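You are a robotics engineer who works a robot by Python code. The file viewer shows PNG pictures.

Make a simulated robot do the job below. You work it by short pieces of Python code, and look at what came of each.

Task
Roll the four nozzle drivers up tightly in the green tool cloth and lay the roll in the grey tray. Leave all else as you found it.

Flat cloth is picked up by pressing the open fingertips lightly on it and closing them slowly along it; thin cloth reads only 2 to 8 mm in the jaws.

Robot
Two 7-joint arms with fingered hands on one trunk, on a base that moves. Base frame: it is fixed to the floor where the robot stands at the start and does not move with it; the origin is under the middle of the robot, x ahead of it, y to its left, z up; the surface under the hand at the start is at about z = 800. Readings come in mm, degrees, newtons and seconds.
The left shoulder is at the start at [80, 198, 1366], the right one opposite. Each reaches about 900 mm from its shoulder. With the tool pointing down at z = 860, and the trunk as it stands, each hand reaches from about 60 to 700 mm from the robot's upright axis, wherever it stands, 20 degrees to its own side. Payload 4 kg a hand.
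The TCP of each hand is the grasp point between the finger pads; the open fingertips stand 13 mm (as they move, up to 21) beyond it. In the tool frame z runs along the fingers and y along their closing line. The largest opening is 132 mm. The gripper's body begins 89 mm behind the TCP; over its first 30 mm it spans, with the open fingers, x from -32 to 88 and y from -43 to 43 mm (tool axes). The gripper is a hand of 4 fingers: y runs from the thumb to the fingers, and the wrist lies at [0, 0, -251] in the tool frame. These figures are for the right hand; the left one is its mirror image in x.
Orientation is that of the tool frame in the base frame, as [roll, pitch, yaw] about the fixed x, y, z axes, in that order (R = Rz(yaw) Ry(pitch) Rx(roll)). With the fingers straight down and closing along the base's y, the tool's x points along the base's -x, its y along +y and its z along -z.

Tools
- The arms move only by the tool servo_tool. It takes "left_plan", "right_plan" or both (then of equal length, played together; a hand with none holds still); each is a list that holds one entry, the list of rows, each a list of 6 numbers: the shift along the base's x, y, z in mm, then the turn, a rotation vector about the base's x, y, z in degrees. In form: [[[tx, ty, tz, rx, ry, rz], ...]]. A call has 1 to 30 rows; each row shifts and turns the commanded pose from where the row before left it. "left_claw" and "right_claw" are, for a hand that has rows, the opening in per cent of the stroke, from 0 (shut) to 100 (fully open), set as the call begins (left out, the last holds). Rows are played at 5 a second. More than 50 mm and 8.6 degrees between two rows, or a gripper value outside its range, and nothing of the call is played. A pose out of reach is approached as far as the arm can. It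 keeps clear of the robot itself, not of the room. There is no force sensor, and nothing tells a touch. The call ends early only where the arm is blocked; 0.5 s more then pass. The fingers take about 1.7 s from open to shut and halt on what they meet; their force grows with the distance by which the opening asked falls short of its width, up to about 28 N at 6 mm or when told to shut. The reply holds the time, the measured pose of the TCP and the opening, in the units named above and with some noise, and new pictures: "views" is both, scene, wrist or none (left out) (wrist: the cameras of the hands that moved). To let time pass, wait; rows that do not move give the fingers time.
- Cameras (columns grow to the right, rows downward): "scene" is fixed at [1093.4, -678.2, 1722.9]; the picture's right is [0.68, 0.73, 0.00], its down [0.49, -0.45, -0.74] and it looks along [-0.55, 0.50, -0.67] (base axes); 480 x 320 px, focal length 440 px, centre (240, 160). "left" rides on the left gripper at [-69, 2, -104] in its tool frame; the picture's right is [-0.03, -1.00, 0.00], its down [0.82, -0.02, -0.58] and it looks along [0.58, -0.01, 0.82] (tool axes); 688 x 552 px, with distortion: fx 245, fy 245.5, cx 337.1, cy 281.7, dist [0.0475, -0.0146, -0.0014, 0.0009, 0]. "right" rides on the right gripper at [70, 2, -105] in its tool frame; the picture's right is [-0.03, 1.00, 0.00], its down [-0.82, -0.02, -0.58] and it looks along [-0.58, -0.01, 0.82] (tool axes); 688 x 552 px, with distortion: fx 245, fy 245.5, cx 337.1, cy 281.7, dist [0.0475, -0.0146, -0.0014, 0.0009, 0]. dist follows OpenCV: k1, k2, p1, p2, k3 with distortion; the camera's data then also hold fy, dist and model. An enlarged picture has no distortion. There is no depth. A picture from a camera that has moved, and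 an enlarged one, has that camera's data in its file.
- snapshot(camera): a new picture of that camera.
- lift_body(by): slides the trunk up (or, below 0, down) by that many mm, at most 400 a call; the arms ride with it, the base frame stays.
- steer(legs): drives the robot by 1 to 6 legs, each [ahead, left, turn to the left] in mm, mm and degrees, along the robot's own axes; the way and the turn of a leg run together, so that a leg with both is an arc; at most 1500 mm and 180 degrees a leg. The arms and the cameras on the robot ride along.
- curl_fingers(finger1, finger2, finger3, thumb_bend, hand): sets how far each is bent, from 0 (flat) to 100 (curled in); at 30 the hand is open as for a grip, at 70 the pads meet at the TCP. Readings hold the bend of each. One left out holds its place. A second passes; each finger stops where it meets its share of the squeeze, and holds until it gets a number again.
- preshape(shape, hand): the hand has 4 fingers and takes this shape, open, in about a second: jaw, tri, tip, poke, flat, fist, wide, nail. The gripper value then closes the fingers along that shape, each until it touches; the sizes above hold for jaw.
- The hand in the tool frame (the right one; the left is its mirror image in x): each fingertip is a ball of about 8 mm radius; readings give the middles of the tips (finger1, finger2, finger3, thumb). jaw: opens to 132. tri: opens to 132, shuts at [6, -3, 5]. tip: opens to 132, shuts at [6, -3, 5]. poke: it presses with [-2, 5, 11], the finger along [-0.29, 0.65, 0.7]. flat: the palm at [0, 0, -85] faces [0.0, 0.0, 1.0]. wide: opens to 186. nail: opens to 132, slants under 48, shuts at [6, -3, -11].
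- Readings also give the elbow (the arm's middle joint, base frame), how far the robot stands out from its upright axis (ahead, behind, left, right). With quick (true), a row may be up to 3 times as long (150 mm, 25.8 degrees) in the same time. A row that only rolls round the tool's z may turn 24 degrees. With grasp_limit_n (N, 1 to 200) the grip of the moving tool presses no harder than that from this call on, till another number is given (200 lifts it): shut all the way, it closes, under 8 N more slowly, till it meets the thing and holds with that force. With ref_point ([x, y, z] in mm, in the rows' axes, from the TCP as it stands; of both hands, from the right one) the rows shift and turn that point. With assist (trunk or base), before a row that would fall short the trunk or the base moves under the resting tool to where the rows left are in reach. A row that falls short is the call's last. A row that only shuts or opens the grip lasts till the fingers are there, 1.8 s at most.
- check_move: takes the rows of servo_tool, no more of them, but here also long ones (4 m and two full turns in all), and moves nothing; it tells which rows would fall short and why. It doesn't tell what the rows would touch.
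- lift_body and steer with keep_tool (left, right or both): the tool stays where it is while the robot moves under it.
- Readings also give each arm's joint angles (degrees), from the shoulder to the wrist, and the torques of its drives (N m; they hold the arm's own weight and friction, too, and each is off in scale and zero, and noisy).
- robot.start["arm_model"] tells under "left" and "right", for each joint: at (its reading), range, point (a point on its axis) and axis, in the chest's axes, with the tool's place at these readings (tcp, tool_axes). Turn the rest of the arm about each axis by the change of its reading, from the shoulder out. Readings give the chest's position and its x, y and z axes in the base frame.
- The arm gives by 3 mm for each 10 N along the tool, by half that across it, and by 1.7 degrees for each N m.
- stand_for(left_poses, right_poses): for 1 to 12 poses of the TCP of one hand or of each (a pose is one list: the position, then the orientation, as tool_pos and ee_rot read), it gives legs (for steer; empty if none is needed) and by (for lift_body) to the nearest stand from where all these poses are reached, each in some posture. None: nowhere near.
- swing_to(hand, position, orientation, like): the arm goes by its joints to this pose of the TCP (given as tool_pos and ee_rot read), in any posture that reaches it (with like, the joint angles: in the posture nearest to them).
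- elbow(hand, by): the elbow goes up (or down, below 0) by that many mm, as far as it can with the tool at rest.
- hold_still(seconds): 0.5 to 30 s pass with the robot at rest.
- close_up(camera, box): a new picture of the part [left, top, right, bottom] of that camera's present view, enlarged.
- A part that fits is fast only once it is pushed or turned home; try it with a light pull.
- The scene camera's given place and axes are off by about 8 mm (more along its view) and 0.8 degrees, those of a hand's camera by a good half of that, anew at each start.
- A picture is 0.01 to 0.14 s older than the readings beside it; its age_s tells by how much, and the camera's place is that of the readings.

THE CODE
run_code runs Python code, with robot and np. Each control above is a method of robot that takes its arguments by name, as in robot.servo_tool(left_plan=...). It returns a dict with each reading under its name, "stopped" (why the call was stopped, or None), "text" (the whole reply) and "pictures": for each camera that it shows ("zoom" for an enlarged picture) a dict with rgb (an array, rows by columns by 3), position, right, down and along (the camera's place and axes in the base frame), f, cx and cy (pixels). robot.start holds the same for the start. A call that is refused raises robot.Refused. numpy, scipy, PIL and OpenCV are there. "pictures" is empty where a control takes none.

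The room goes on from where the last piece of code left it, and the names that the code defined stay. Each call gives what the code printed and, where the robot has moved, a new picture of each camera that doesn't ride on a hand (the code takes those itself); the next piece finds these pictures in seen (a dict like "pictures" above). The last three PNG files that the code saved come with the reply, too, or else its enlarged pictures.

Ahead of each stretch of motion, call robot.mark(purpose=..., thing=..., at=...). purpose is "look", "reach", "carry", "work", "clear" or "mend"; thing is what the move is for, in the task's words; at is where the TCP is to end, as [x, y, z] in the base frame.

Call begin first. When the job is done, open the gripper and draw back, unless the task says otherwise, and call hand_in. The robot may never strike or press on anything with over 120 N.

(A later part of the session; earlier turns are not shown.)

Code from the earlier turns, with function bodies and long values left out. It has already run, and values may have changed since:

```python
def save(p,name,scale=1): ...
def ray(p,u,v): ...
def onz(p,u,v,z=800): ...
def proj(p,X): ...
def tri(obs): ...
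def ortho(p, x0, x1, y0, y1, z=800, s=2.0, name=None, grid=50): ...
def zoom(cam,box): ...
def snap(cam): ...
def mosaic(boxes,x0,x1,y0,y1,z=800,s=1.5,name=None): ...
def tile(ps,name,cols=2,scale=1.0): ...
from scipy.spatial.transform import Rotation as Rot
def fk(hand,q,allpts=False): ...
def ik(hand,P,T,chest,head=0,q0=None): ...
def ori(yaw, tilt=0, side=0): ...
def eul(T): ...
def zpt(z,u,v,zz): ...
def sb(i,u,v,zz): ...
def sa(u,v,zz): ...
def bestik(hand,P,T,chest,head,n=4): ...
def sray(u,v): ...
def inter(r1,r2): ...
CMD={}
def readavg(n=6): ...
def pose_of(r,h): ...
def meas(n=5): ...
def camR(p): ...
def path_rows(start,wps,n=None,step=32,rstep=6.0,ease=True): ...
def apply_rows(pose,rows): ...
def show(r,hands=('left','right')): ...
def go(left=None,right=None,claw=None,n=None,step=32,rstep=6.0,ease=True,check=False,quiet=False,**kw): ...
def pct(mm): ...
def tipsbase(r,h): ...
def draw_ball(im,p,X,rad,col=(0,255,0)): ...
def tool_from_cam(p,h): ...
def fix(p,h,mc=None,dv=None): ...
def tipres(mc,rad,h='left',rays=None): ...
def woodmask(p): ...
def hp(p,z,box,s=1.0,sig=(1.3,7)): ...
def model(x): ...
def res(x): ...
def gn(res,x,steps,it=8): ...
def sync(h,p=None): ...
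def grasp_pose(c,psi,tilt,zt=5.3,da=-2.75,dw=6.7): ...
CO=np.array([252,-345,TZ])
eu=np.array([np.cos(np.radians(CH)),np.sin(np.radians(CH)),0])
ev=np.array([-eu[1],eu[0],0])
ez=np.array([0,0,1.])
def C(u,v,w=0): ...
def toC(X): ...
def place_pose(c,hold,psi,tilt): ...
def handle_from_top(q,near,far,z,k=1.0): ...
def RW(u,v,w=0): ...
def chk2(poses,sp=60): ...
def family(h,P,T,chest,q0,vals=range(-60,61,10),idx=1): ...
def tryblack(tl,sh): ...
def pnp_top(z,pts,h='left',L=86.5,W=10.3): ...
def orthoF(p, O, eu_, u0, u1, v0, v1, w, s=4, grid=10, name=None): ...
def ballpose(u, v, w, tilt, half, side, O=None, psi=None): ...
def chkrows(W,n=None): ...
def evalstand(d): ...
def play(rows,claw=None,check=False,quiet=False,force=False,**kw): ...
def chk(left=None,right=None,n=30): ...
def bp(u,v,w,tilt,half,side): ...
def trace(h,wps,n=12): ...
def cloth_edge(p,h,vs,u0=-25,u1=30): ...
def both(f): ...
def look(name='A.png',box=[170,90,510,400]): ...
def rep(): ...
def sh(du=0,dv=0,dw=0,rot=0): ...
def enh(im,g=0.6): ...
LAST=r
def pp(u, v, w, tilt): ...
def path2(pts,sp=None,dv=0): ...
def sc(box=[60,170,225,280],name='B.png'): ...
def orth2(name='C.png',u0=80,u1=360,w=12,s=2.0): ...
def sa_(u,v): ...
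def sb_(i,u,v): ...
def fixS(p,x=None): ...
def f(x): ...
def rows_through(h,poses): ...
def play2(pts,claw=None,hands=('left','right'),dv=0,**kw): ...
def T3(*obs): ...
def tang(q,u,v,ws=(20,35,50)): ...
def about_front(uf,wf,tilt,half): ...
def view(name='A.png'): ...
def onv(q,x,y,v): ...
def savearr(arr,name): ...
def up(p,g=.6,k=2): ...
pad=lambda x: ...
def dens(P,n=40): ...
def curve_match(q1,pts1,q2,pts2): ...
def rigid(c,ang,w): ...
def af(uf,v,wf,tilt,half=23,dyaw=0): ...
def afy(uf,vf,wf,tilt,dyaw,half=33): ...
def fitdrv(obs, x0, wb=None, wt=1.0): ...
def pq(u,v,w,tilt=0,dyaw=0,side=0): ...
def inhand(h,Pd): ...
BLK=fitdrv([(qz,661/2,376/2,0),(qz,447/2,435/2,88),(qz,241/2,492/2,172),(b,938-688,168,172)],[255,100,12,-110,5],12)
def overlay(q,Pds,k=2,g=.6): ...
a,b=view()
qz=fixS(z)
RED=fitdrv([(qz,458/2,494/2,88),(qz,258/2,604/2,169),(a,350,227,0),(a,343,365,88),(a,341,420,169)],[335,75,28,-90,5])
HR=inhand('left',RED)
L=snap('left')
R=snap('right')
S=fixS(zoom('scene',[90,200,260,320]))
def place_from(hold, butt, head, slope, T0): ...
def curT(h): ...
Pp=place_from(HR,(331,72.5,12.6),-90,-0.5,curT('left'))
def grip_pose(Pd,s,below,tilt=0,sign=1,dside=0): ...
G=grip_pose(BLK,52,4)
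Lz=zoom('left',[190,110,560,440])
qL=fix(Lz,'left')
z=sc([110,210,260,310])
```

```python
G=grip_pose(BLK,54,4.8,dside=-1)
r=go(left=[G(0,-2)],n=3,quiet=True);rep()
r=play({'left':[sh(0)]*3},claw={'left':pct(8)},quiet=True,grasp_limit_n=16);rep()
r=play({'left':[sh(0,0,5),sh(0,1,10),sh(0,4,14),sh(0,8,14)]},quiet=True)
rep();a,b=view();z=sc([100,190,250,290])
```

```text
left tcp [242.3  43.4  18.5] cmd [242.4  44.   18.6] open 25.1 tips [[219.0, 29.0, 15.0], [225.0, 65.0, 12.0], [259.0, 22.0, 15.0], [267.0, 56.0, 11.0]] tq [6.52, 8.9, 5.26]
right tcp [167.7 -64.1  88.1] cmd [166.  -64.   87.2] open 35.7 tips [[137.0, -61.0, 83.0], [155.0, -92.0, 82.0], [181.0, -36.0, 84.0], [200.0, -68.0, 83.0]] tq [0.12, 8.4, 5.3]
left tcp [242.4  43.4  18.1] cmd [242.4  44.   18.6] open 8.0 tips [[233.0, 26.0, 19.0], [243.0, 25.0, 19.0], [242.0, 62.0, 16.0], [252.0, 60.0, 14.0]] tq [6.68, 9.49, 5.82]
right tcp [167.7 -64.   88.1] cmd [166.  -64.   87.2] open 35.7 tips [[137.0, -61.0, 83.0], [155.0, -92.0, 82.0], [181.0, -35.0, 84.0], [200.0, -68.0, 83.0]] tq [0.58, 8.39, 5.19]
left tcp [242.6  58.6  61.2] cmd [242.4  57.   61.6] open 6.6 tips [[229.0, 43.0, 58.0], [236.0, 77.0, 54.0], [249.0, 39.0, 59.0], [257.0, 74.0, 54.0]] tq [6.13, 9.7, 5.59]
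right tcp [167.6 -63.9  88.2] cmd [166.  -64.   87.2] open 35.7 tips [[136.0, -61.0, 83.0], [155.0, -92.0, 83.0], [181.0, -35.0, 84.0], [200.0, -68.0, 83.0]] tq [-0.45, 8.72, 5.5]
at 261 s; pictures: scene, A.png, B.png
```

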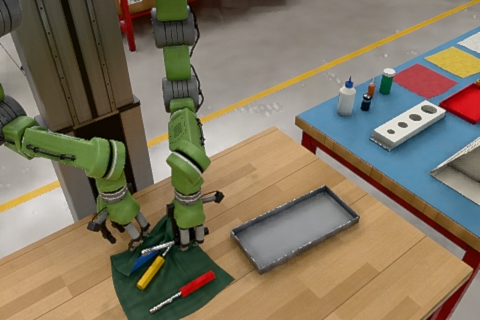

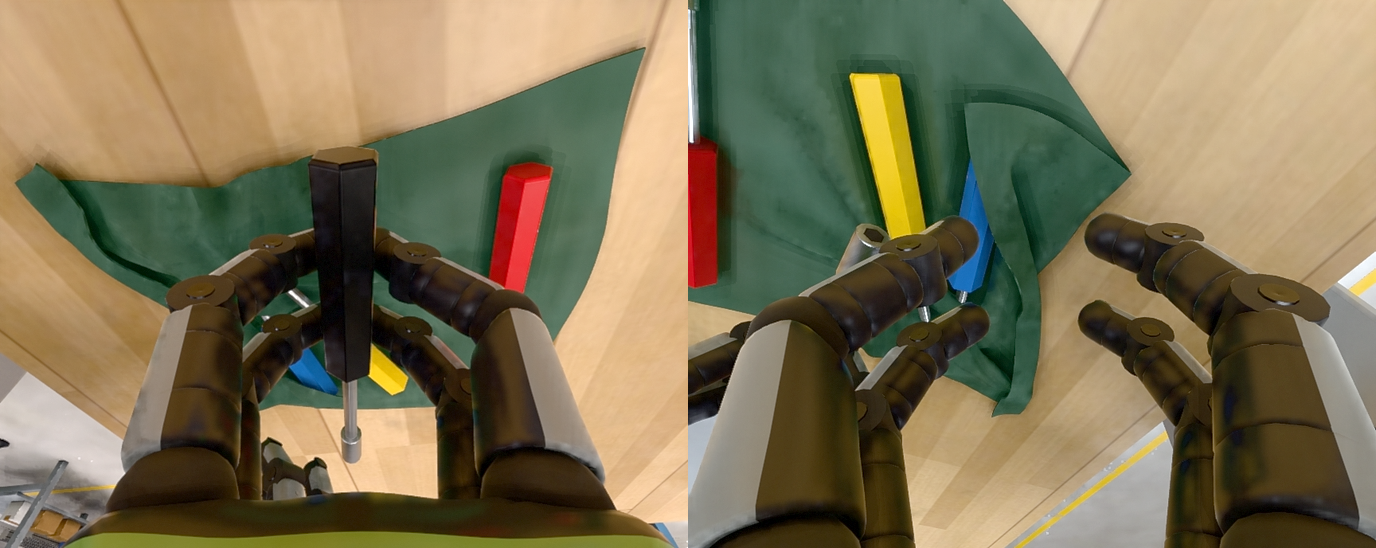

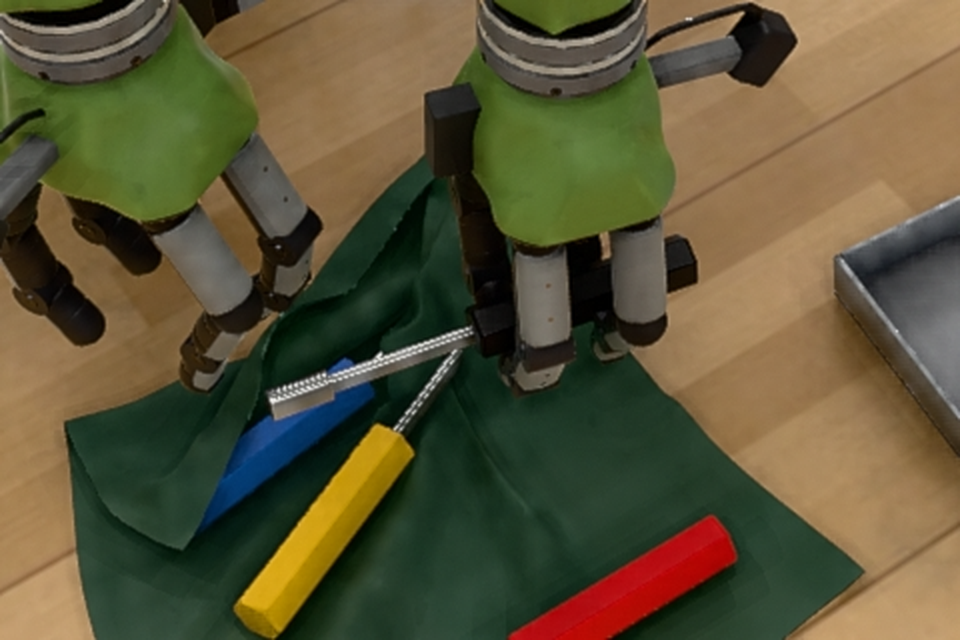

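```python
qz=fixS(z)
YEL=fitdrv([(qz,256/2,614/2,0),(qz,399/2,434/2,88),(qz,457/2,353/2,135),(b,874-688,80,0),(b,926-688,318,128)],[250,-90,12,110,0],12)
BLU=fitdrv([(qz,363/2,368/2,88),(qz,383/2,354/2,104),(b,964-688,288,88),(qz,212/2,497/2,10),(b,984-688,190,20)],[203,-86,12,100,0],12)
A_=overlay(qz,[YEL,BLU],2);savearr(A_,'B.png');savearr(overlay(b,[YEL,BLU],1),'A.png')
```

```text
butt [258.1 -84.2  12. ] head,slope [117.4   0.7] shoulder [217.7  -6.1  13.1] tip [179.1  68.5  14. ] res 2.8
butt [202.8 -85.6  12.4] head,slope [104.5  -1.7] shoulder [180.8  -0.4   9.8] tip [159.7  80.8   7.3] res 3.3
at 261 s; pictures: B.png, A.png
```

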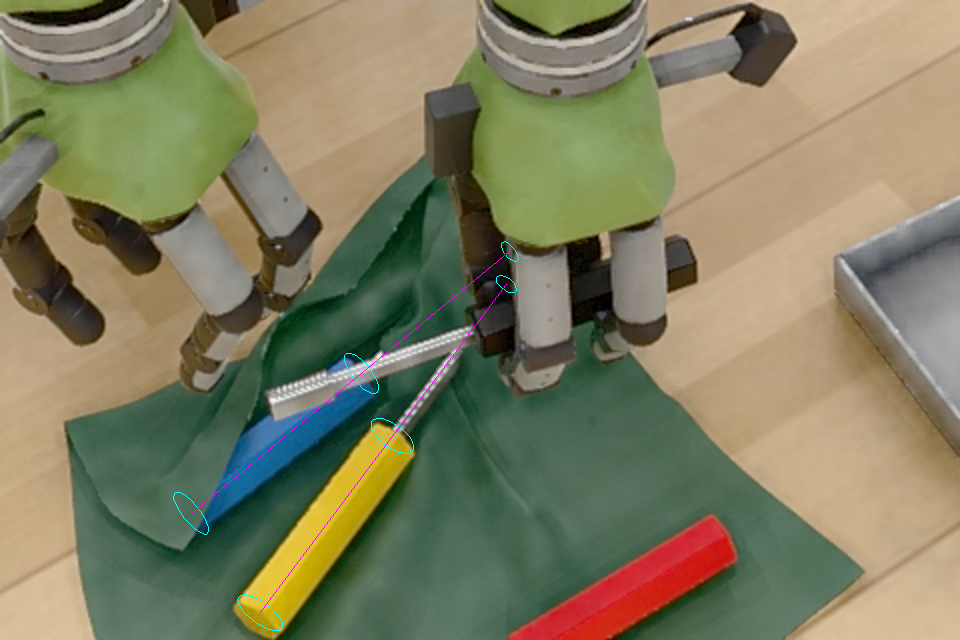

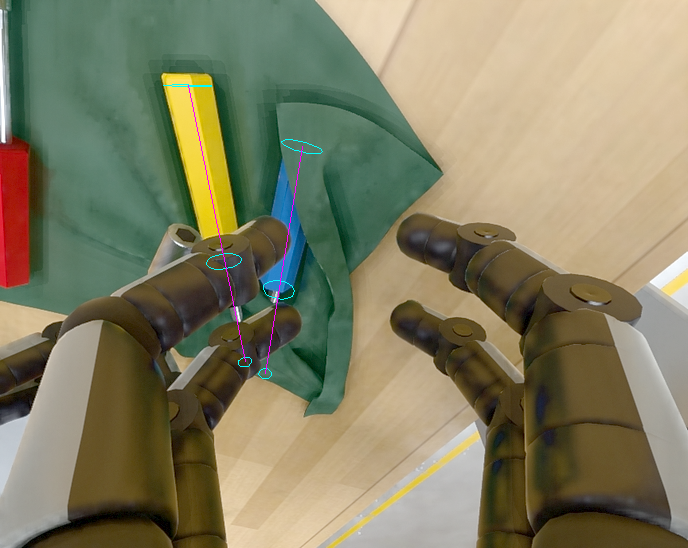

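```python
YEL=(YEL[0]-3*YEL[1],YEL[1])
G=grip_pose(YEL,45,1.5)
robot.mark(purpose='mend',thing='yellow nozzle driver: draw its shaft out of the cloth',at=[float(x) for x in G()[0]])
r=go(left=[pq(240,110,66,0,-6,4),pq(228,160,62,0,0,2)],right=[pq(215,-56,72,0,29),G(30,-1)],claw={'right':pct(27)},step=24,quiet=True)
rep()
Rz=zoom('right',[190,110,500,440]);qR=fix(Rz,'right')
savearr(overlay(qR,[YEL,BLU],1),'A.png')
```

```text
left tcp [229.5 158.7  66.1] cmd [228.  160.2  67.2] open 7.0 tips [[218.0, 141.0, 61.0], [219.0, 176.0, 60.0], [240.0, 139.0, 61.0], [240.0, 177.0, 60.0]] tq [3.94, 9.09, 5.74]
right tcp [240.1 -48.4  49.2] cmd [237.9 -47.   46.2] open 27.4 tips [[213.0, -42.0, 45.0], [231.0, -74.0, 45.0], [251.0, -23.0, 44.0], [268.0, -55.0, 44.0]] tq [4.02, 9.87, 5.34]
at 264 s; pictures: scene, A.png
```

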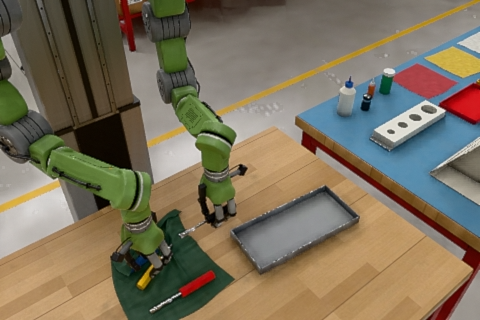

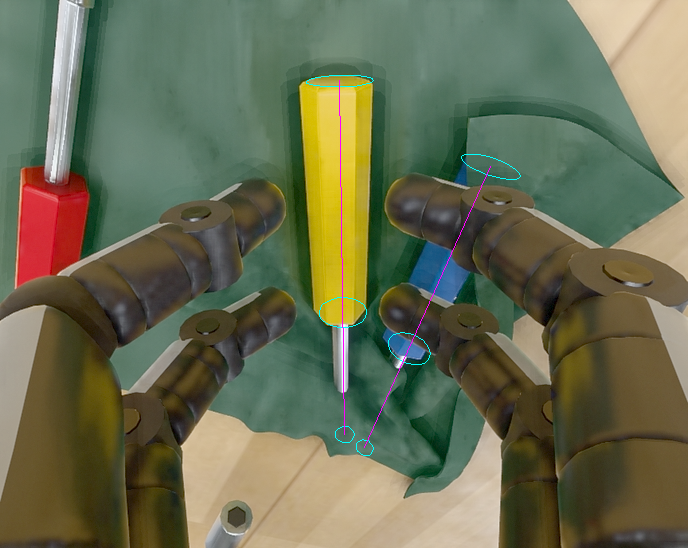

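```python
r=go(right=[G(-1.2,0.5)],n=3,quiet=True);rep()
r=play({'right':[sh(0)]*3},claw={'right':pct(13)},quiet=True,grasp_limit_n=16);rep()
dY=YEL[1].copy();dY[2]=0
def rowv(x,rot=(0,0,0)): return list(x)+list(rot)
r=play({'right':[rowv(-dY*4+ez*2),rowv(-dY*9+ez*2),rowv(-dY*12+ez),rowv(-dY*12),rowv(-dY*9),rowv(-dY*4)]},quiet=True)
rep();a,b=view();z=sc([90,200,240,300])
```

```text
left tcp [229.5 158.7  66.2] cmd [228.  160.2  67.2] open 7.0 tips [[218.0, 141.0, 61.0], [219.0, 176.0, 60.0], [240.0, 139.0, 62.0], [240.0, 177.0, 61.0]] tq [4.2, 8.54, 5.52]
right tcp [242.2 -45.6  17.5] cmd [239.4 -47.   15. ] open 27.4 tips [[215.0, -39.0, 13.0], [233.0, -71.0, 13.0], [253.0, -20.0, 12.0], [270.0, -52.0, 12.0]] tq [2.85, 9.04, 4.25]
left tcp [229.5 158.7  66.1] cmd [228.  160.2  67.2] open 7.0 tips [[218.0, 141.0, 61.0], [219.0, 176.0, 60.0], [240.0, 139.0, 61.0], [240.0, 177.0, 60.0]] tq [3.83, 8.72, 5.85]
right tcp [241.  -45.9  16.2] cmd [239.4 -47.   15. ] open 17.9 tips [[219.0, -38.0, 12.0], [236.0, -69.0, 11.0], [248.0, -21.0, 12.0], [263.0, -55.0, 11.0]] tq [4.41, 9.85, 5.88]
left tcp [229.6 158.7  66.1] cmd [228.  160.2  67.2] open 7.0 tips [[218.0, 141.0, 61.0], [220.0, 176.0, 60.0], [240.0, 139.0, 61.0], [240.0, 177.0, 60.0]] tq [3.95, 8.62, 5.72]
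right tcp [265.4 -92.9  20. ] cmd [262.3 -91.4  20. ] open 17.8 tips [[243.0, -85.0, 15.0], [260.0, -116.0, 15.0], [272.0, -68.0, 15.0], [288.0, -102.0, 14.0]] tq [4.16, 10.11, 5.86]
at 268 s; pictures: scene, A.png, B.png
```

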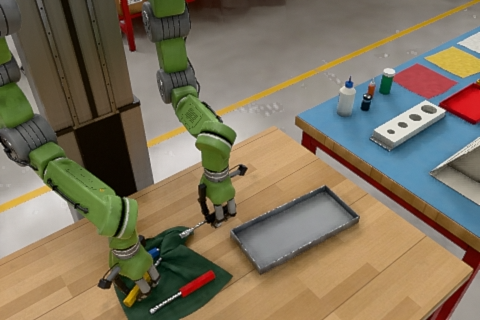

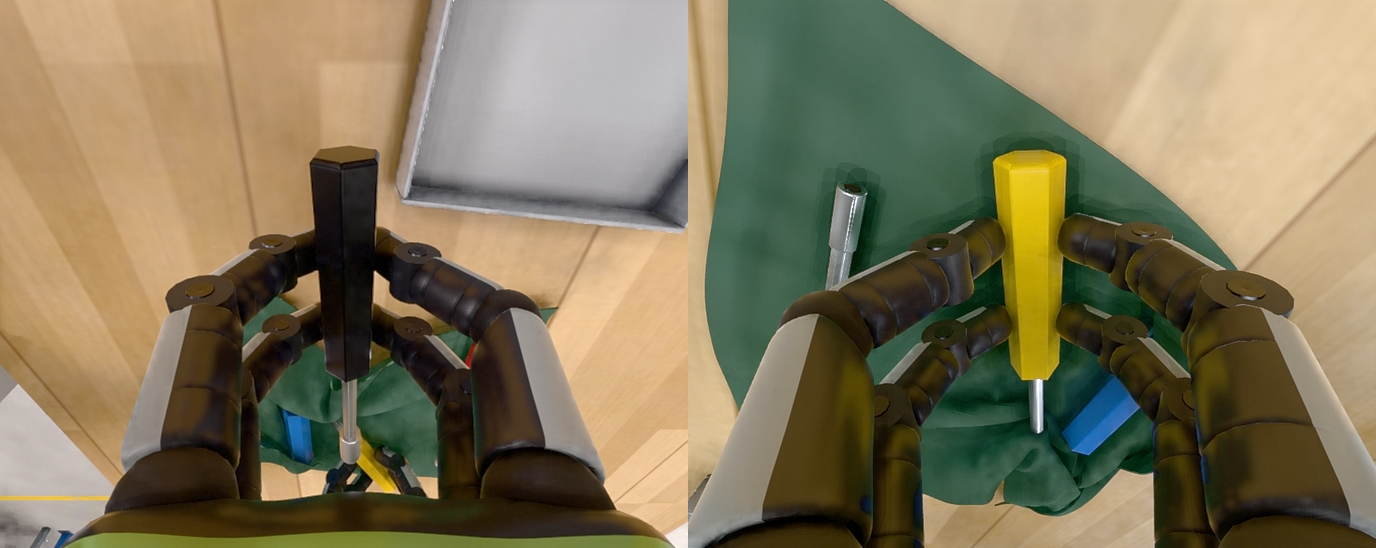

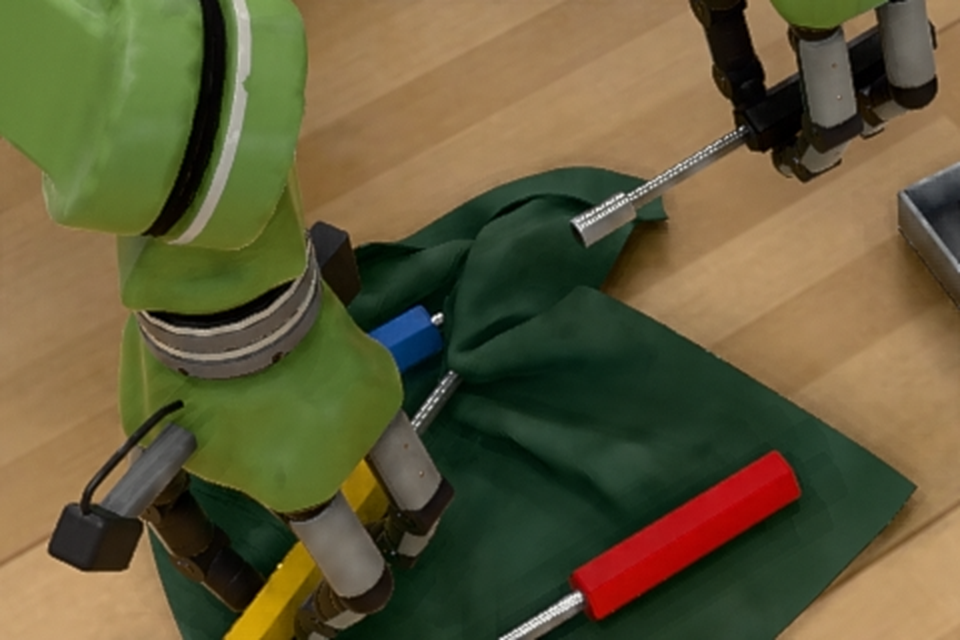

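```python
robot.mark(purpose='mend',thing='black nozzle driver: set it on the bench for now',at=[float(x) for x in C(115,262,15)])
r=go(left=[pq(175,225,62,0,0,1),pq(120,260,36,0,0,0),pq(115,262,9.5,0,0,0)],step=24,quiet=True)
r=play({'left':[sh(0),sh(0)]},claw={'left':pct(15)},quiet=True)
r=play({'left':[sh(0),sh(0,0,5),sh(0,0,14)]},claw={'left':pct(28)},quiet=True)
r=go(left=[pq(125,240,62),pq(165,150,76),pq(190,105,72,0,15)],step=30,quiet=True)
rep();a,b=view();z=sc([90,170,260,290])
```

```text
left hand would fall short: row 8, 9, 10, 11 (row 8: the arm would meet the robot's body; short by 7.0 mm and 0.0 degrees; no clear posture reaches the last pose from here; it does with the base 71.0 mm ahead and 71.0 to the left; it does with the tool turned by [-9.0, 12.0, 0.0] degrees about the base axes; with assist the robot looks for a place from which the rows are in reach)
left fingertips at the last pose, as now bent (base frame): [[387.0, -78.0, 810.0], [382.0, -114.0, 810.0], [404.0, -116.0, 809.0], [408.0, -81.0, 810.0]]
Traceback (most recent call last):
  File "code148", line 2, in <module>
    r=go(left=[pq(175,225,62,0,0,1),pq(120,260,36,0,0,0),pq(115,262,9.5,0,0,0)],step=24,quiet=True)
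  File "code8", line 49, in go
    return play(rows,claw,check,quiet,**kw)
  File "code61", line 9, in play
    print(t);raise RuntimeError('check failed, nothing moved')
             ^^^^^^^^^^^^^^^^^^^^^^^^^^^^^^^^^^^^^^^^^^^^^^^^^
RuntimeError: check failed, nothing moved
at 268 s; pictures: scene
```

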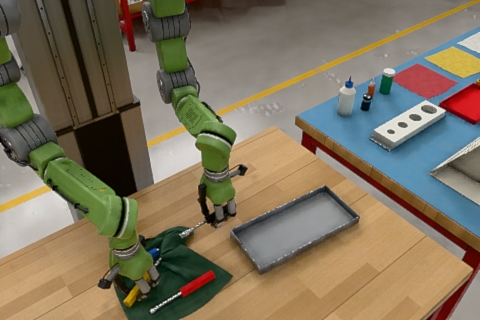

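```python
def okc(left=None,right=None):
    W={h:w for h,w in (('left',left),('right',right)) if w is not None}
    n=max(len(path_rows(CMD[h],w,None,32,6.0,True)) for h,w in W.items());n=min(n,30)
    rows={h:path_rows(CMD[h],w,n,32,6.0,True) for h,w in W.items()}
    t=robot.check_move(**{h+'_plan':[[[float(v) for v in r] for r in rs]] for h,rs in rows.items()})['text']
    return 'ok' if 'every row is in reach' in t else t[:130]
for u,v in [(190,250),(190,235),(145,235),(135,225),(135,210),(100,215)]:
    print('L',u,v,okc(left=[pq(u,v,50),pq(u,v,9.5)]))
for u,v in [(330,-265),(270,-265),(220,-265),(400,-265)]:
    print('R',u,v,okc(right=[pq(u,v,50),pq(u,v,9.5)]))
```

```text
L 190 250 ok
L 190 235 ok
L 145 235 ok
L 135 225 ok
L 135 210 ok
L 100 215 ok
R 330 -265 ok
R 270 -265 ok
R 220 -265 ok
R 400 -265 ok
at 268 s; pictures: scene
```

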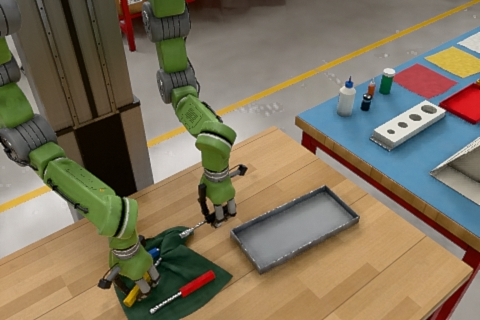

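```python
robot.mark(purpose='mend',thing='black nozzle driver: set it on the bench for now',at=[float(x) for x in C(188,250,15)])
r=go(left=[pq(203,220,58,0,0,1),pq(189,248,32,0,0,0),pq(187,250,9.5,0,0,0)],step=22,quiet=True)
r=play({'left':[sh(0),sh(0)]},claw={'left':pct(15)},quiet=True)
r=play({'left':[sh(0),sh(0,0,5),sh(0,0,14)]},claw={'left':pct(28)},quiet=True)
robot.mark(purpose='mend',thing='green tool cloth: hold it while the yellow shaft is drawn out',at=[float(x) for x in C(205,80,15)])
r=go(left=[pq(188,232,62),pq(195,150,76,0,6),pq(200,100,72,0,15)],step=30,quiet=True)
rep();a,b=view();z=sc([90,170,260,290])
```

```text
left tcp [201.6  99.   78.4] cmd [200.  100.   77.2] open 27.6 tips [[184.0, 76.0, 74.0], [175.0, 110.0, 73.0], [218.0, 122.0, 73.0], [228.0, 87.0, 74.0]] tq [3.89, 8.73, 5.38]
right tcp [264.9 -92.7  20.1] cmd [262.3 -91.4  20. ] open 17.8 tips [[243.0, -85.0, 15.0], [259.0, -116.0, 15.0], [272.0, -68.0, 16.0], [287.0, -102.0, 15.0]] tq [4.69, 10.18, 4.88]
at 275 s; pictures: scene, A.png, B.png
```

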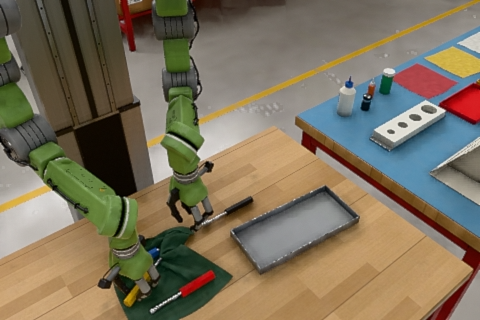

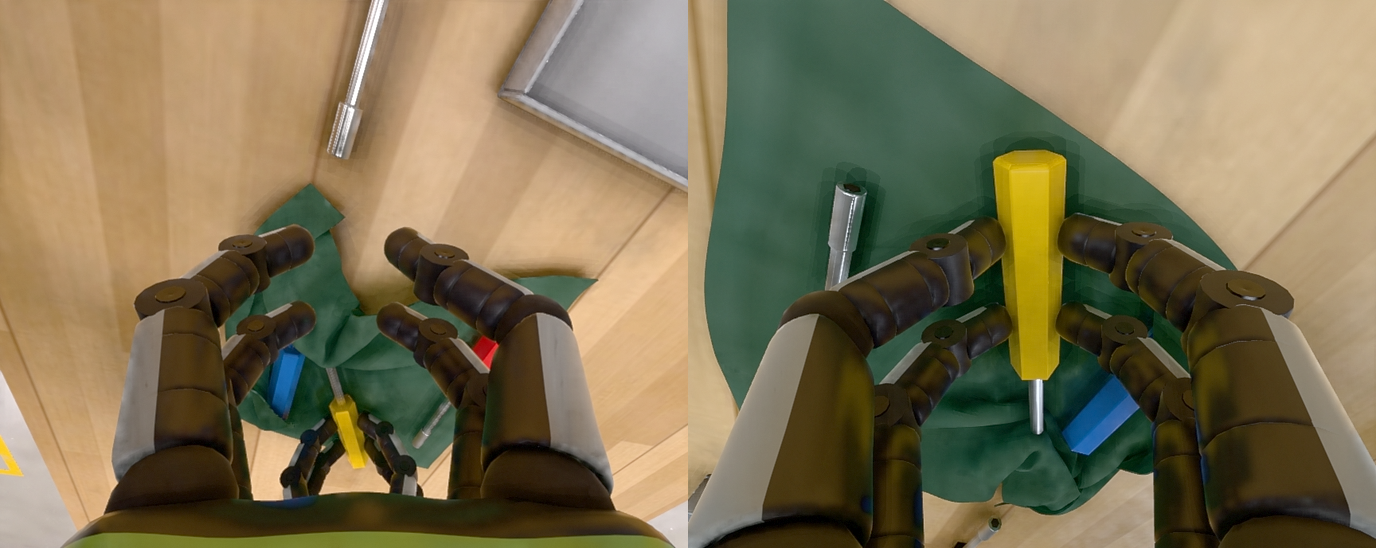

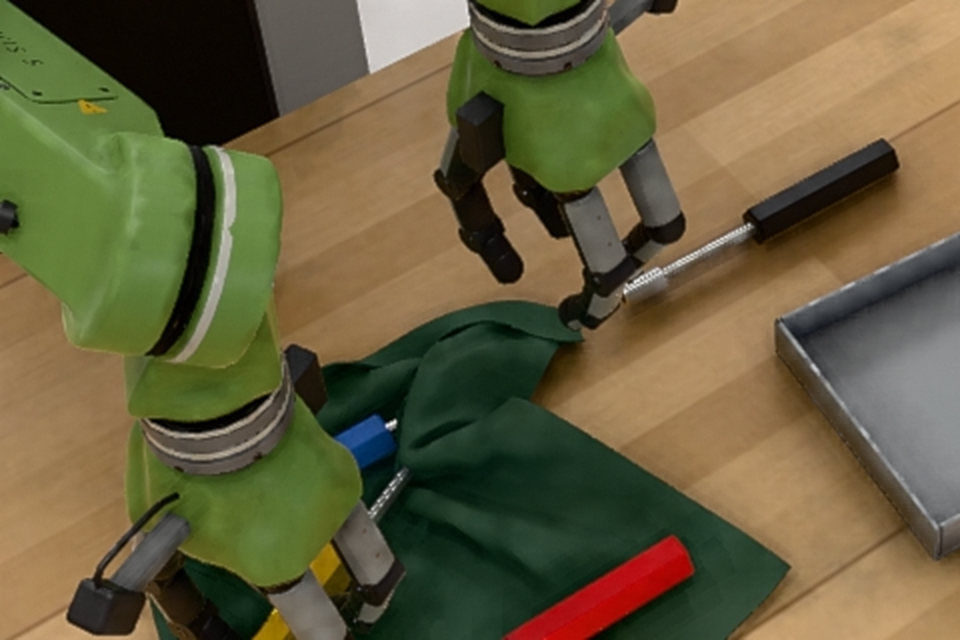

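```python
Lz=zoom('left',[230,130,470,430]);qL=fix(Lz,'left');zs=zoom('scene',[130,210,225,285]);qs=fixS(zs)
tile([orthoF(qL,CO,eu,110,330,-60,150,8,s=2.6,grid=10),orthoF(qs,CO,eu,110,330,-60,150,8,s=2.6,grid=10)],'A.png')
savearr(up(zs,.5,2),'B.png')
YELn=(YEL[0]+(np.array(LAST['right_tool_pos'])-C(241,-45.9,16.2)),YEL[1]);print(np.round(toC(YELn[0]),0),np.round(toC(YELn[0]+172*YELn[1]),0))
```

```text
[ 283. -134.   16.] [204.  19.  18.]
at 275 s; pictures: A.png, B.png
```

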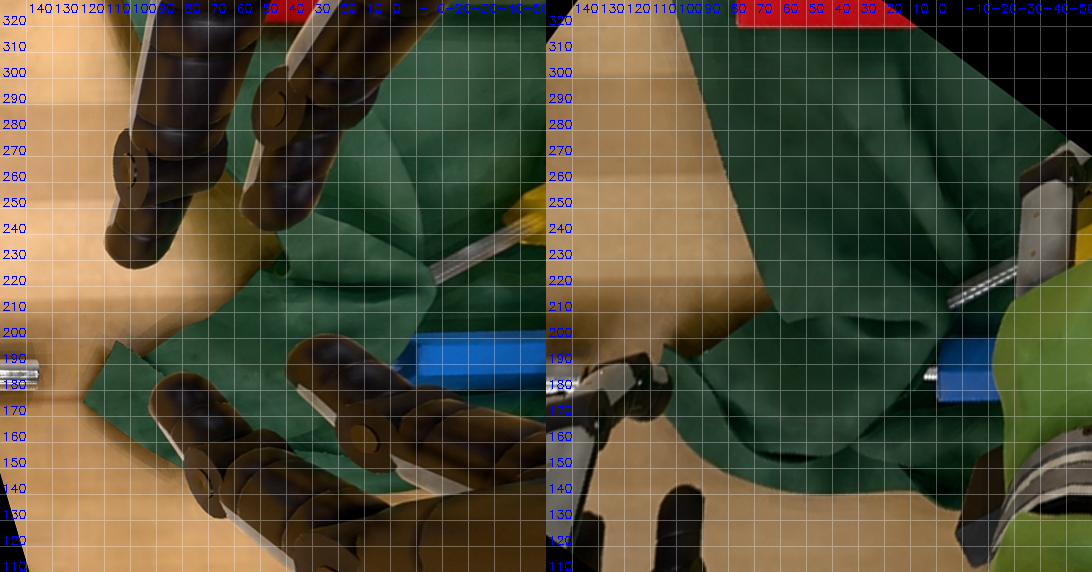

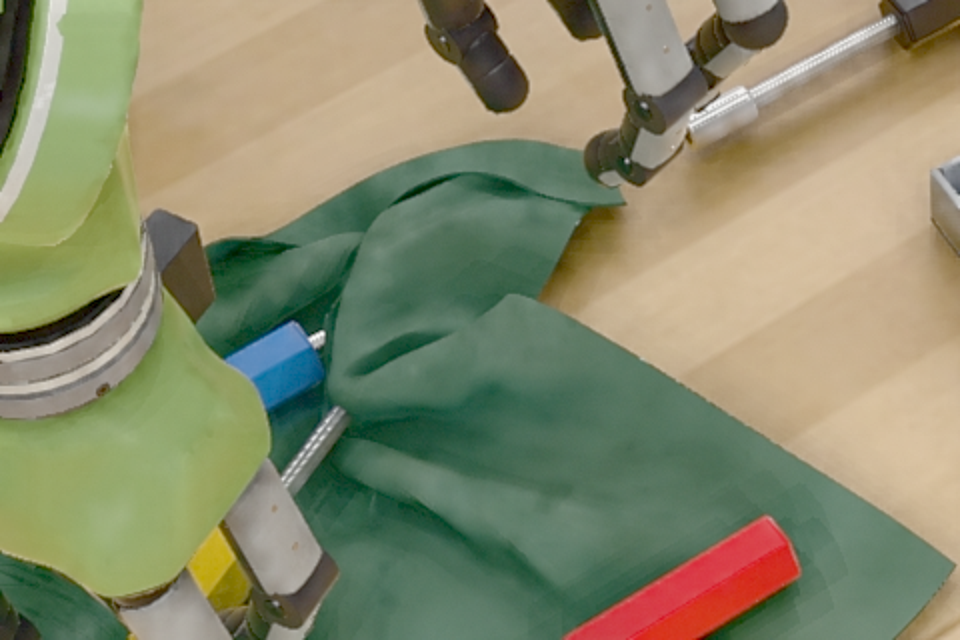

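```python
r=go(left=[pq(222,72,45,0,12),pq(229,63,22,0,10),pq(229,63,6.2,0,10)],step=20,quiet=True);rep()
r=play({'right':[rowv(-dY*4),rowv(-dY*7),rowv(-dY*8),rowv(-dY*8),rowv(-dY*4)]},quiet=True)
rep();a,b=view();z=sc([90,200,240,300])
```

```text
left tcp [231.2  63.9  14.1] cmd [229.   63.   11.4] open 28.5 tips [[213.0, 41.0, 10.0], [207.0, 79.0, 9.0], [254.0, 50.0, 9.0], [250.0, 85.0, 9.0]] tq [2.17, 5.36, 2.37]
right tcp [262.8 -91.   21. ] cmd [262.3 -91.4  20. ] open 17.8 tips [[240.0, -83.0, 16.0], [257.0, -114.0, 16.0], [270.0, -67.0, 16.0], [285.0, -100.0, 16.0]] tq [4.93, 9.76, 4.91]
left tcp [232.6  60.9  13.8] cmd [229.   63.   11.4] open 26.6 tips [[215.0, 38.0, 9.0], [208.0, 75.0, 7.0], [251.0, 82.0, 9.0], [256.0, 47.0, 9.0]] tq [1.03, 4.15, 1.91]
right tcp [ 278.7 -119.6   20.6] cmd [ 276.6 -118.9   20. ] open 17.5 tips [[257.0, -110.0, 16.0], [273.0, -143.0, 16.0], [286.0, -95.0, 16.0], [301.0, -129.0, 15.0]] tq [5.54, 10.77, 5.89]
at 279 s; pictures: scene, A.png, B.png
```

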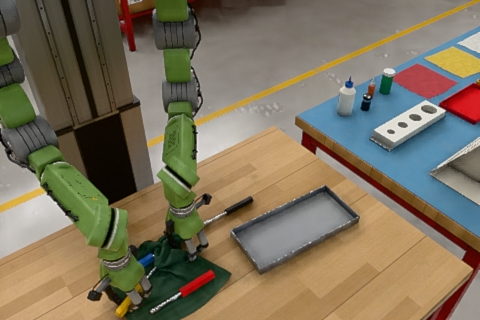

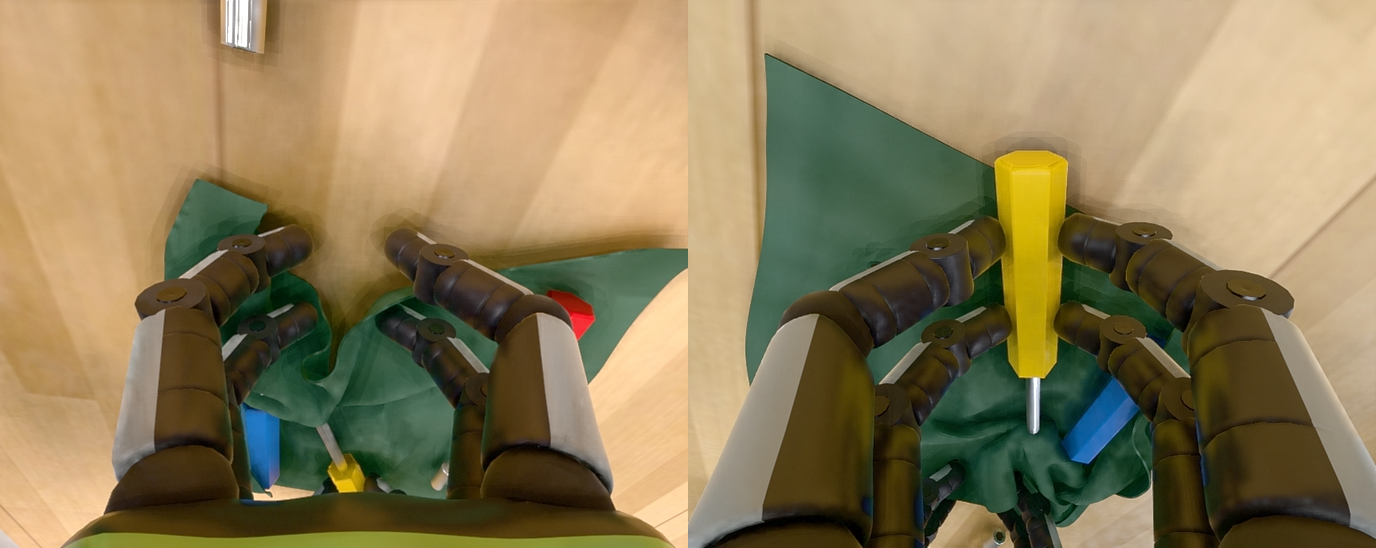

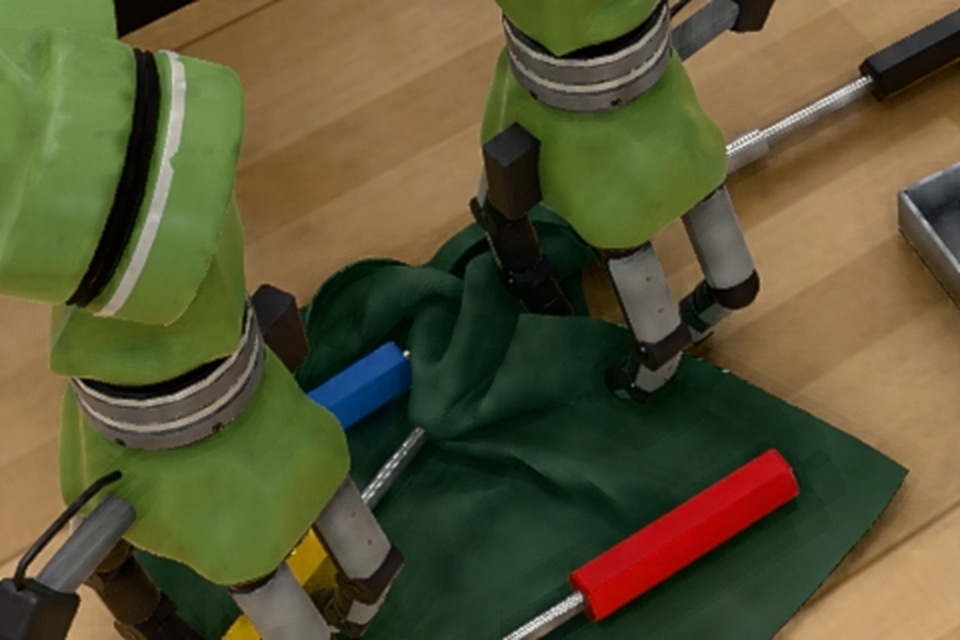

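```python
def tq(h): return np.array(LAST[h+'_joint torques'])
t0={h:tq(h) for h in ('left','right')}
r=play({'right':[rowv(-dY*4),rowv(-dY*6),rowv(-dY*6),rowv(-dY*4)]},quiet=True)
rep();print({h:np.round(tq(h)-t0[h],1) for h in t0})
Rz=zoom('right',[260,260,420,440]);zs=zoom('scene',[130,225,210,290])
savearr(np.hstack([np.pad(up(zs,.5,2)[:548],((0,0),(0,0),(0,0))),enh(Rz['rgb'],.55)]),'A.png')
```

```text
left tcp [232.4  60.5  13.6] cmd [229.   63.   11.4] open 28.6 tips [[212.0, 38.0, 8.0], [207.0, 74.0, 8.0], [251.0, 82.0, 9.0], [258.0, 46.0, 8.0]] tq [1.88, 4.34, 1.77]
right tcp [ 288.3 -136.7   21.2] cmd [ 285.8 -136.7   20. ] open 17.2 tips [[269.0, -126.0, 17.0], [283.0, -160.0, 16.0], [293.0, -114.0, 18.0], [311.0, -146.0, 16.0]] tq [5.47, 9.87, 5.53]
{'left': array([ 0.2,  0.8,  0.2, -0.1, -0. ,  0.1, -0.1]), 'right': array([-0.5, -0.1, -0.9, -0.4,  1. ,  0.6,  0.1])}
at 281 s; pictures: scene, A.png
```

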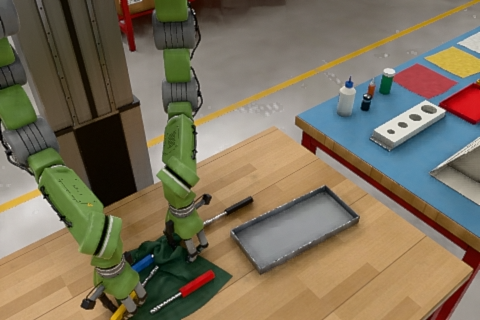

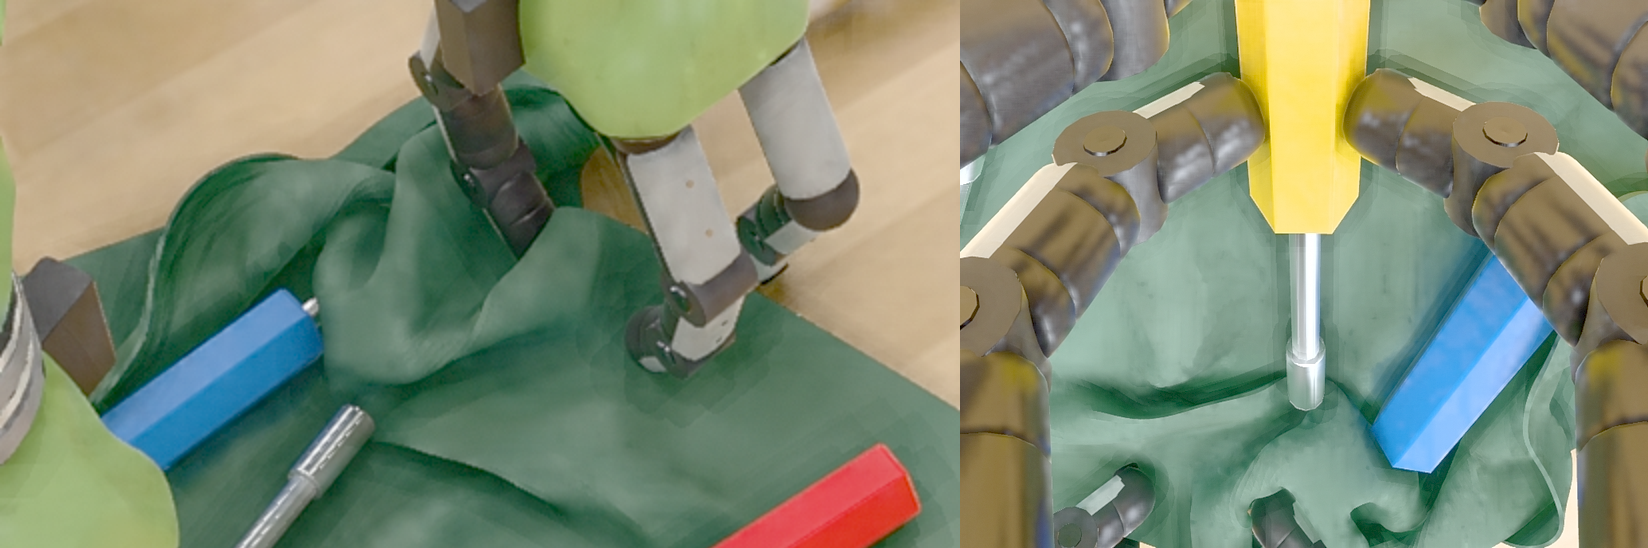

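```python
robot.mark(purpose='mend',thing='yellow nozzle driver: set it on the bench for now',at=[float(x) for x in C(335,-300,15)])
r=go(right=[pq(297,-165,32,0,24),pq(322,-250,34,0,8),pq(333,-298,20,0,0),pq(333,-300,9.6,0,0)],step=26,quiet=True);rep()
r=play({'right':[sh(0),sh(0,0,5),sh(0,0,14)]},claw={'right':pct(28)},quiet=True)
robot.mark(purpose='mend',thing='blue nozzle driver: draw its shaft out of the cloth',at=[float(x) for x in C(210,-62,17)])
r=go(right=[pq(318,-275,62),pq(245,-130,78,0,8),pq(218,-78,72,0,12)],step=32,quiet=True)
rep()
Rz=zoom('right',[210,110,490,440]);qR=fix(Rz,'right')
tile([orthoF(qR,CO,eu,120,290,-150,20,12,s=3.2,grid=10),enh(Rz['rgb'],.6)],'A.png');z=sc([70,200,235,320])
```

```text
left tcp [229.8  61.9  14.3] cmd [229.   63.   11.4] open 28.2 tips [[204.0, 76.0, 9.0], [213.0, 40.0, 9.0], [248.0, 83.0, 9.0], [255.0, 48.0, 9.0]] tq [1.54, 4.51, 2.34]
right tcp [ 339.5 -301.9   27.4] cmd [ 333.  -300.    14.8] open 12.7 tips [[331.0, -320.0, 25.0], [330.0, -284.0, 25.0], [348.0, -320.0, 26.0], [350.0, -284.0, 25.0]] tq [2.35, 5.09, 1.0]
left tcp [232.  63.  15.] cmd [229.   63.   11.4] open 27.4 tips [[213.0, 42.0, 10.0], [207.0, 77.0, 10.0], [251.0, 84.0, 10.0], [256.0, 48.0, 9.0]] tq [1.97, 5.13, 2.08]
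right tcp [219.8 -77.1  76.7] cmd [218.  -78.   77.2] open 28.9 tips [[195.0, -64.0, 72.0], [202.0, -100.0, 72.0], [245.0, -90.0, 72.0], [238.0, -55.0, 71.0]] tq [2.79, 9.3, 4.79]
at 288 s; pictures: scene, A.png, B.png
```

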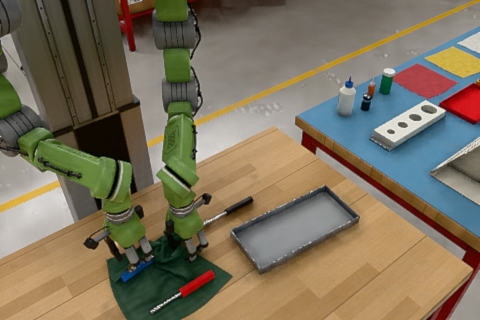

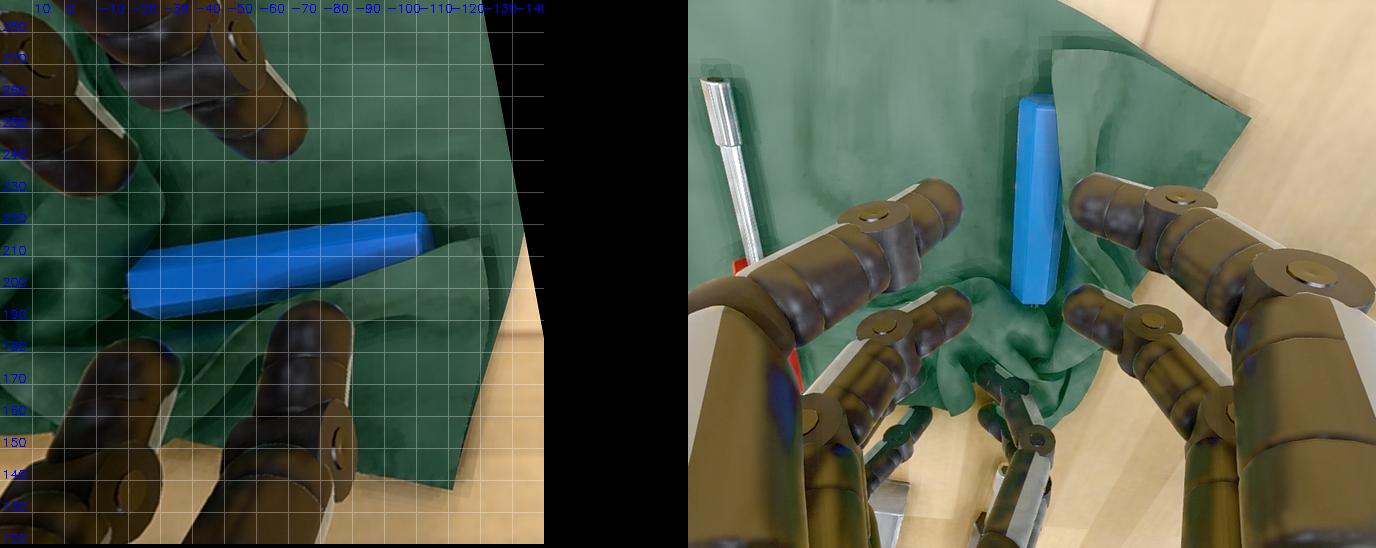

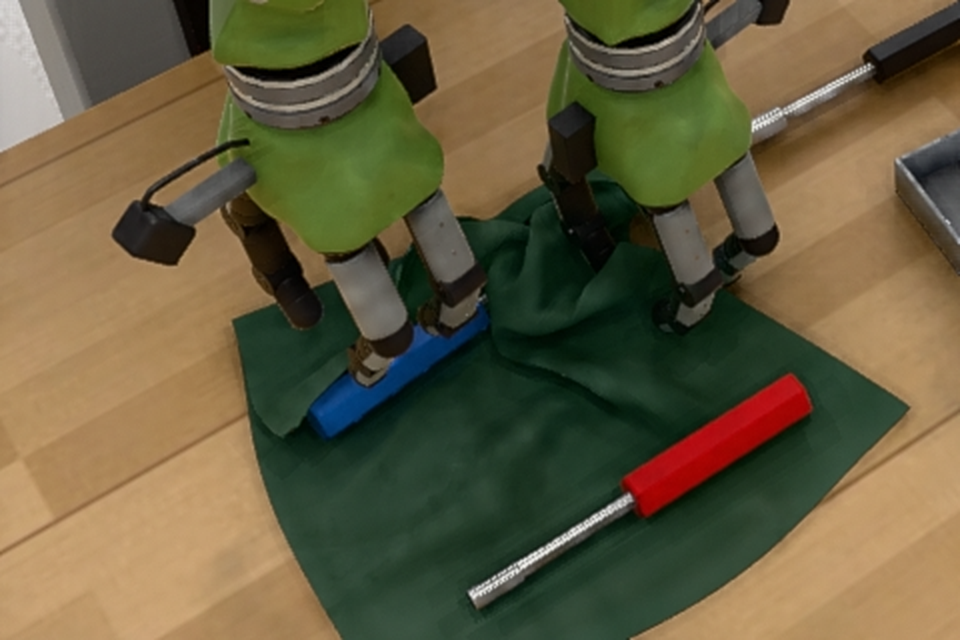

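```python
L=snap('left');Lz=zoom('left',[300,400,480,520]);savearr(enh(Lz['rgb'],.7),'A.png')
qz=fixS(z)
BLU=fitdrv([(qz,322/2,420/2,0),(qz,480/2,312/2,88),(qR,1038-688,103,0),(qR,1031-688,293,88)],[213,-112,12,98,0],12)
savearr(np.hstack([overlay(qR,[BLU],1),overlay(qz,[BLU],2)[:548]]),'B.png')
print(proj(fix(L,'left'),C(338,-300,10)))
```

```text
butt [ 216.3 -110.5   12.2] head,slope [99.7 -2.7] shoulder [201.5 -23.8   8.1] tip [187.3  58.9   4.2] res 1.3
[[359.83764868 491.0969891 ]]
at 288 s; pictures: A.png, B.png
```

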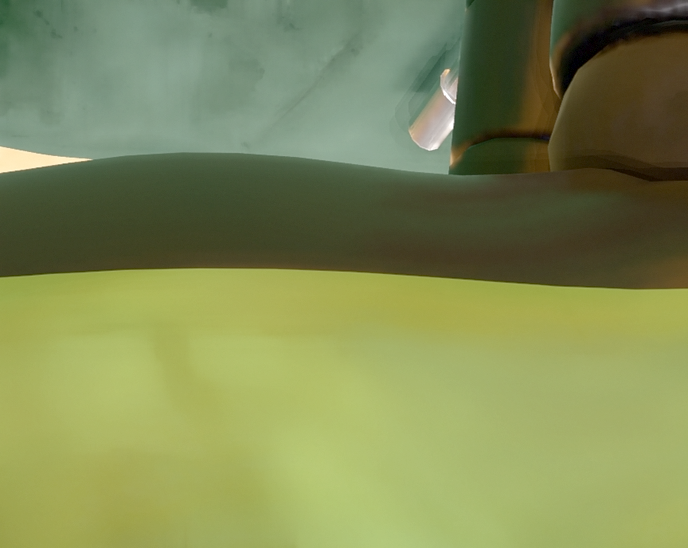

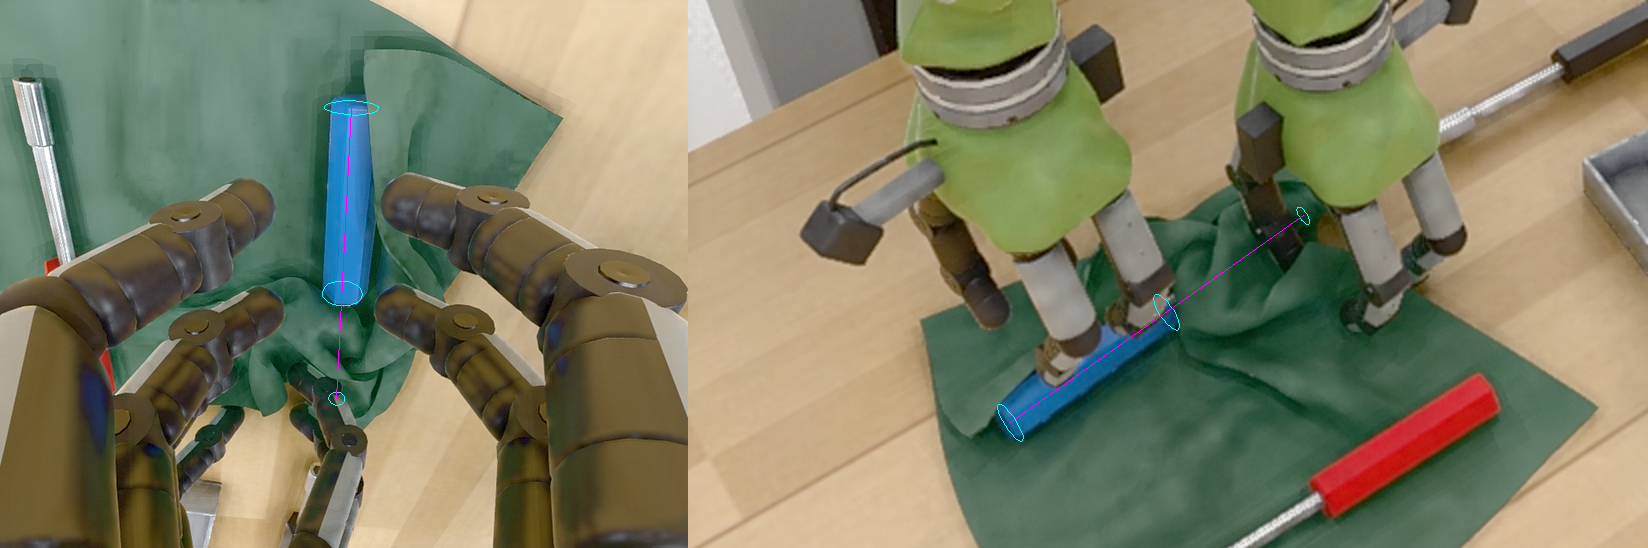

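```python
G=lambda dw=0,du=0:pq(206+du,-55,8.6+dw,0,9.7)
r=go(right=[G(32,1),G(0,-0.5)],step=22,claw={'right':pct(27)},quiet=True);rep()
r=play({'right':[sh(0)]*3},claw={'right':pct(13.5)},quiet=True,grasp_limit_n=14);rep()
dB=BLU[1].copy();dB[2]=0;dB/=np.linalg.norm(dB)
r=play({'right':[rowv(-dB*4+ez*2.5),rowv(-dB*10+ez*2),rowv(-dB*14+ez*1.5),rowv(-dB*14),rowv(-dB*14),rowv(-dB*12),rowv(-dB*6)]},quiet=True)
rep();a,b=view();z=sc([60,200,225,320])
```

```text
left tcp [231.4  62.8  14.7] cmd [229.   63.   11.4] open 28.1 tips [[212.0, 42.0, 10.0], [206.0, 77.0, 9.0], [250.0, 84.0, 10.0], [256.0, 49.0, 9.0]] tq [2.92, 4.96, 2.26]
right tcp [207.9 -52.7  14.8] cmd [205.5 -55.   13.8] open 28.3 tips [[184.0, -38.0, 10.0], [190.0, -74.0, 10.0], [233.0, -66.0, 10.0], [227.0, -32.0, 8.0]] tq [1.88, 6.82, 3.8]
left tcp [231.4  62.8  14.6] cmd [229.   63.   11.4] open 28.0 tips [[212.0, 42.0, 10.0], [206.0, 76.0, 9.0], [250.0, 84.0, 10.0], [256.0, 50.0, 9.0]] tq [1.97, 5.86, 2.14]
right tcp [207.6 -52.5  14.9] cmd [205.5 -55.   13.8] open 18.3 tips [[194.0, -73.0, 9.0], [188.0, -38.0, 10.0], [220.0, -33.0, 11.0], [226.0, -68.0, 10.0]] tq [2.48, 7.55, 4.36]
left tcp [232.1  62.9  14.9] cmd [229.   63.   11.4] open 27.5 tips [[213.0, 42.0, 10.0], [207.0, 77.0, 10.0], [251.0, 84.0, 10.0], [257.0, 50.0, 9.0]] tq [1.82, 5.01, 1.84]
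right tcp [ 221.1 -126.7   22.6] cmd [ 218.  -127.9   19.8] open 18.3 tips [[201.0, -112.0, 17.0], [208.0, -147.0, 18.0], [233.0, -107.0, 18.0], [239.0, -142.0, 17.0]] tq [2.25, 8.73, 5.48]
at 292 s; pictures: scene, A.png, B.png
```

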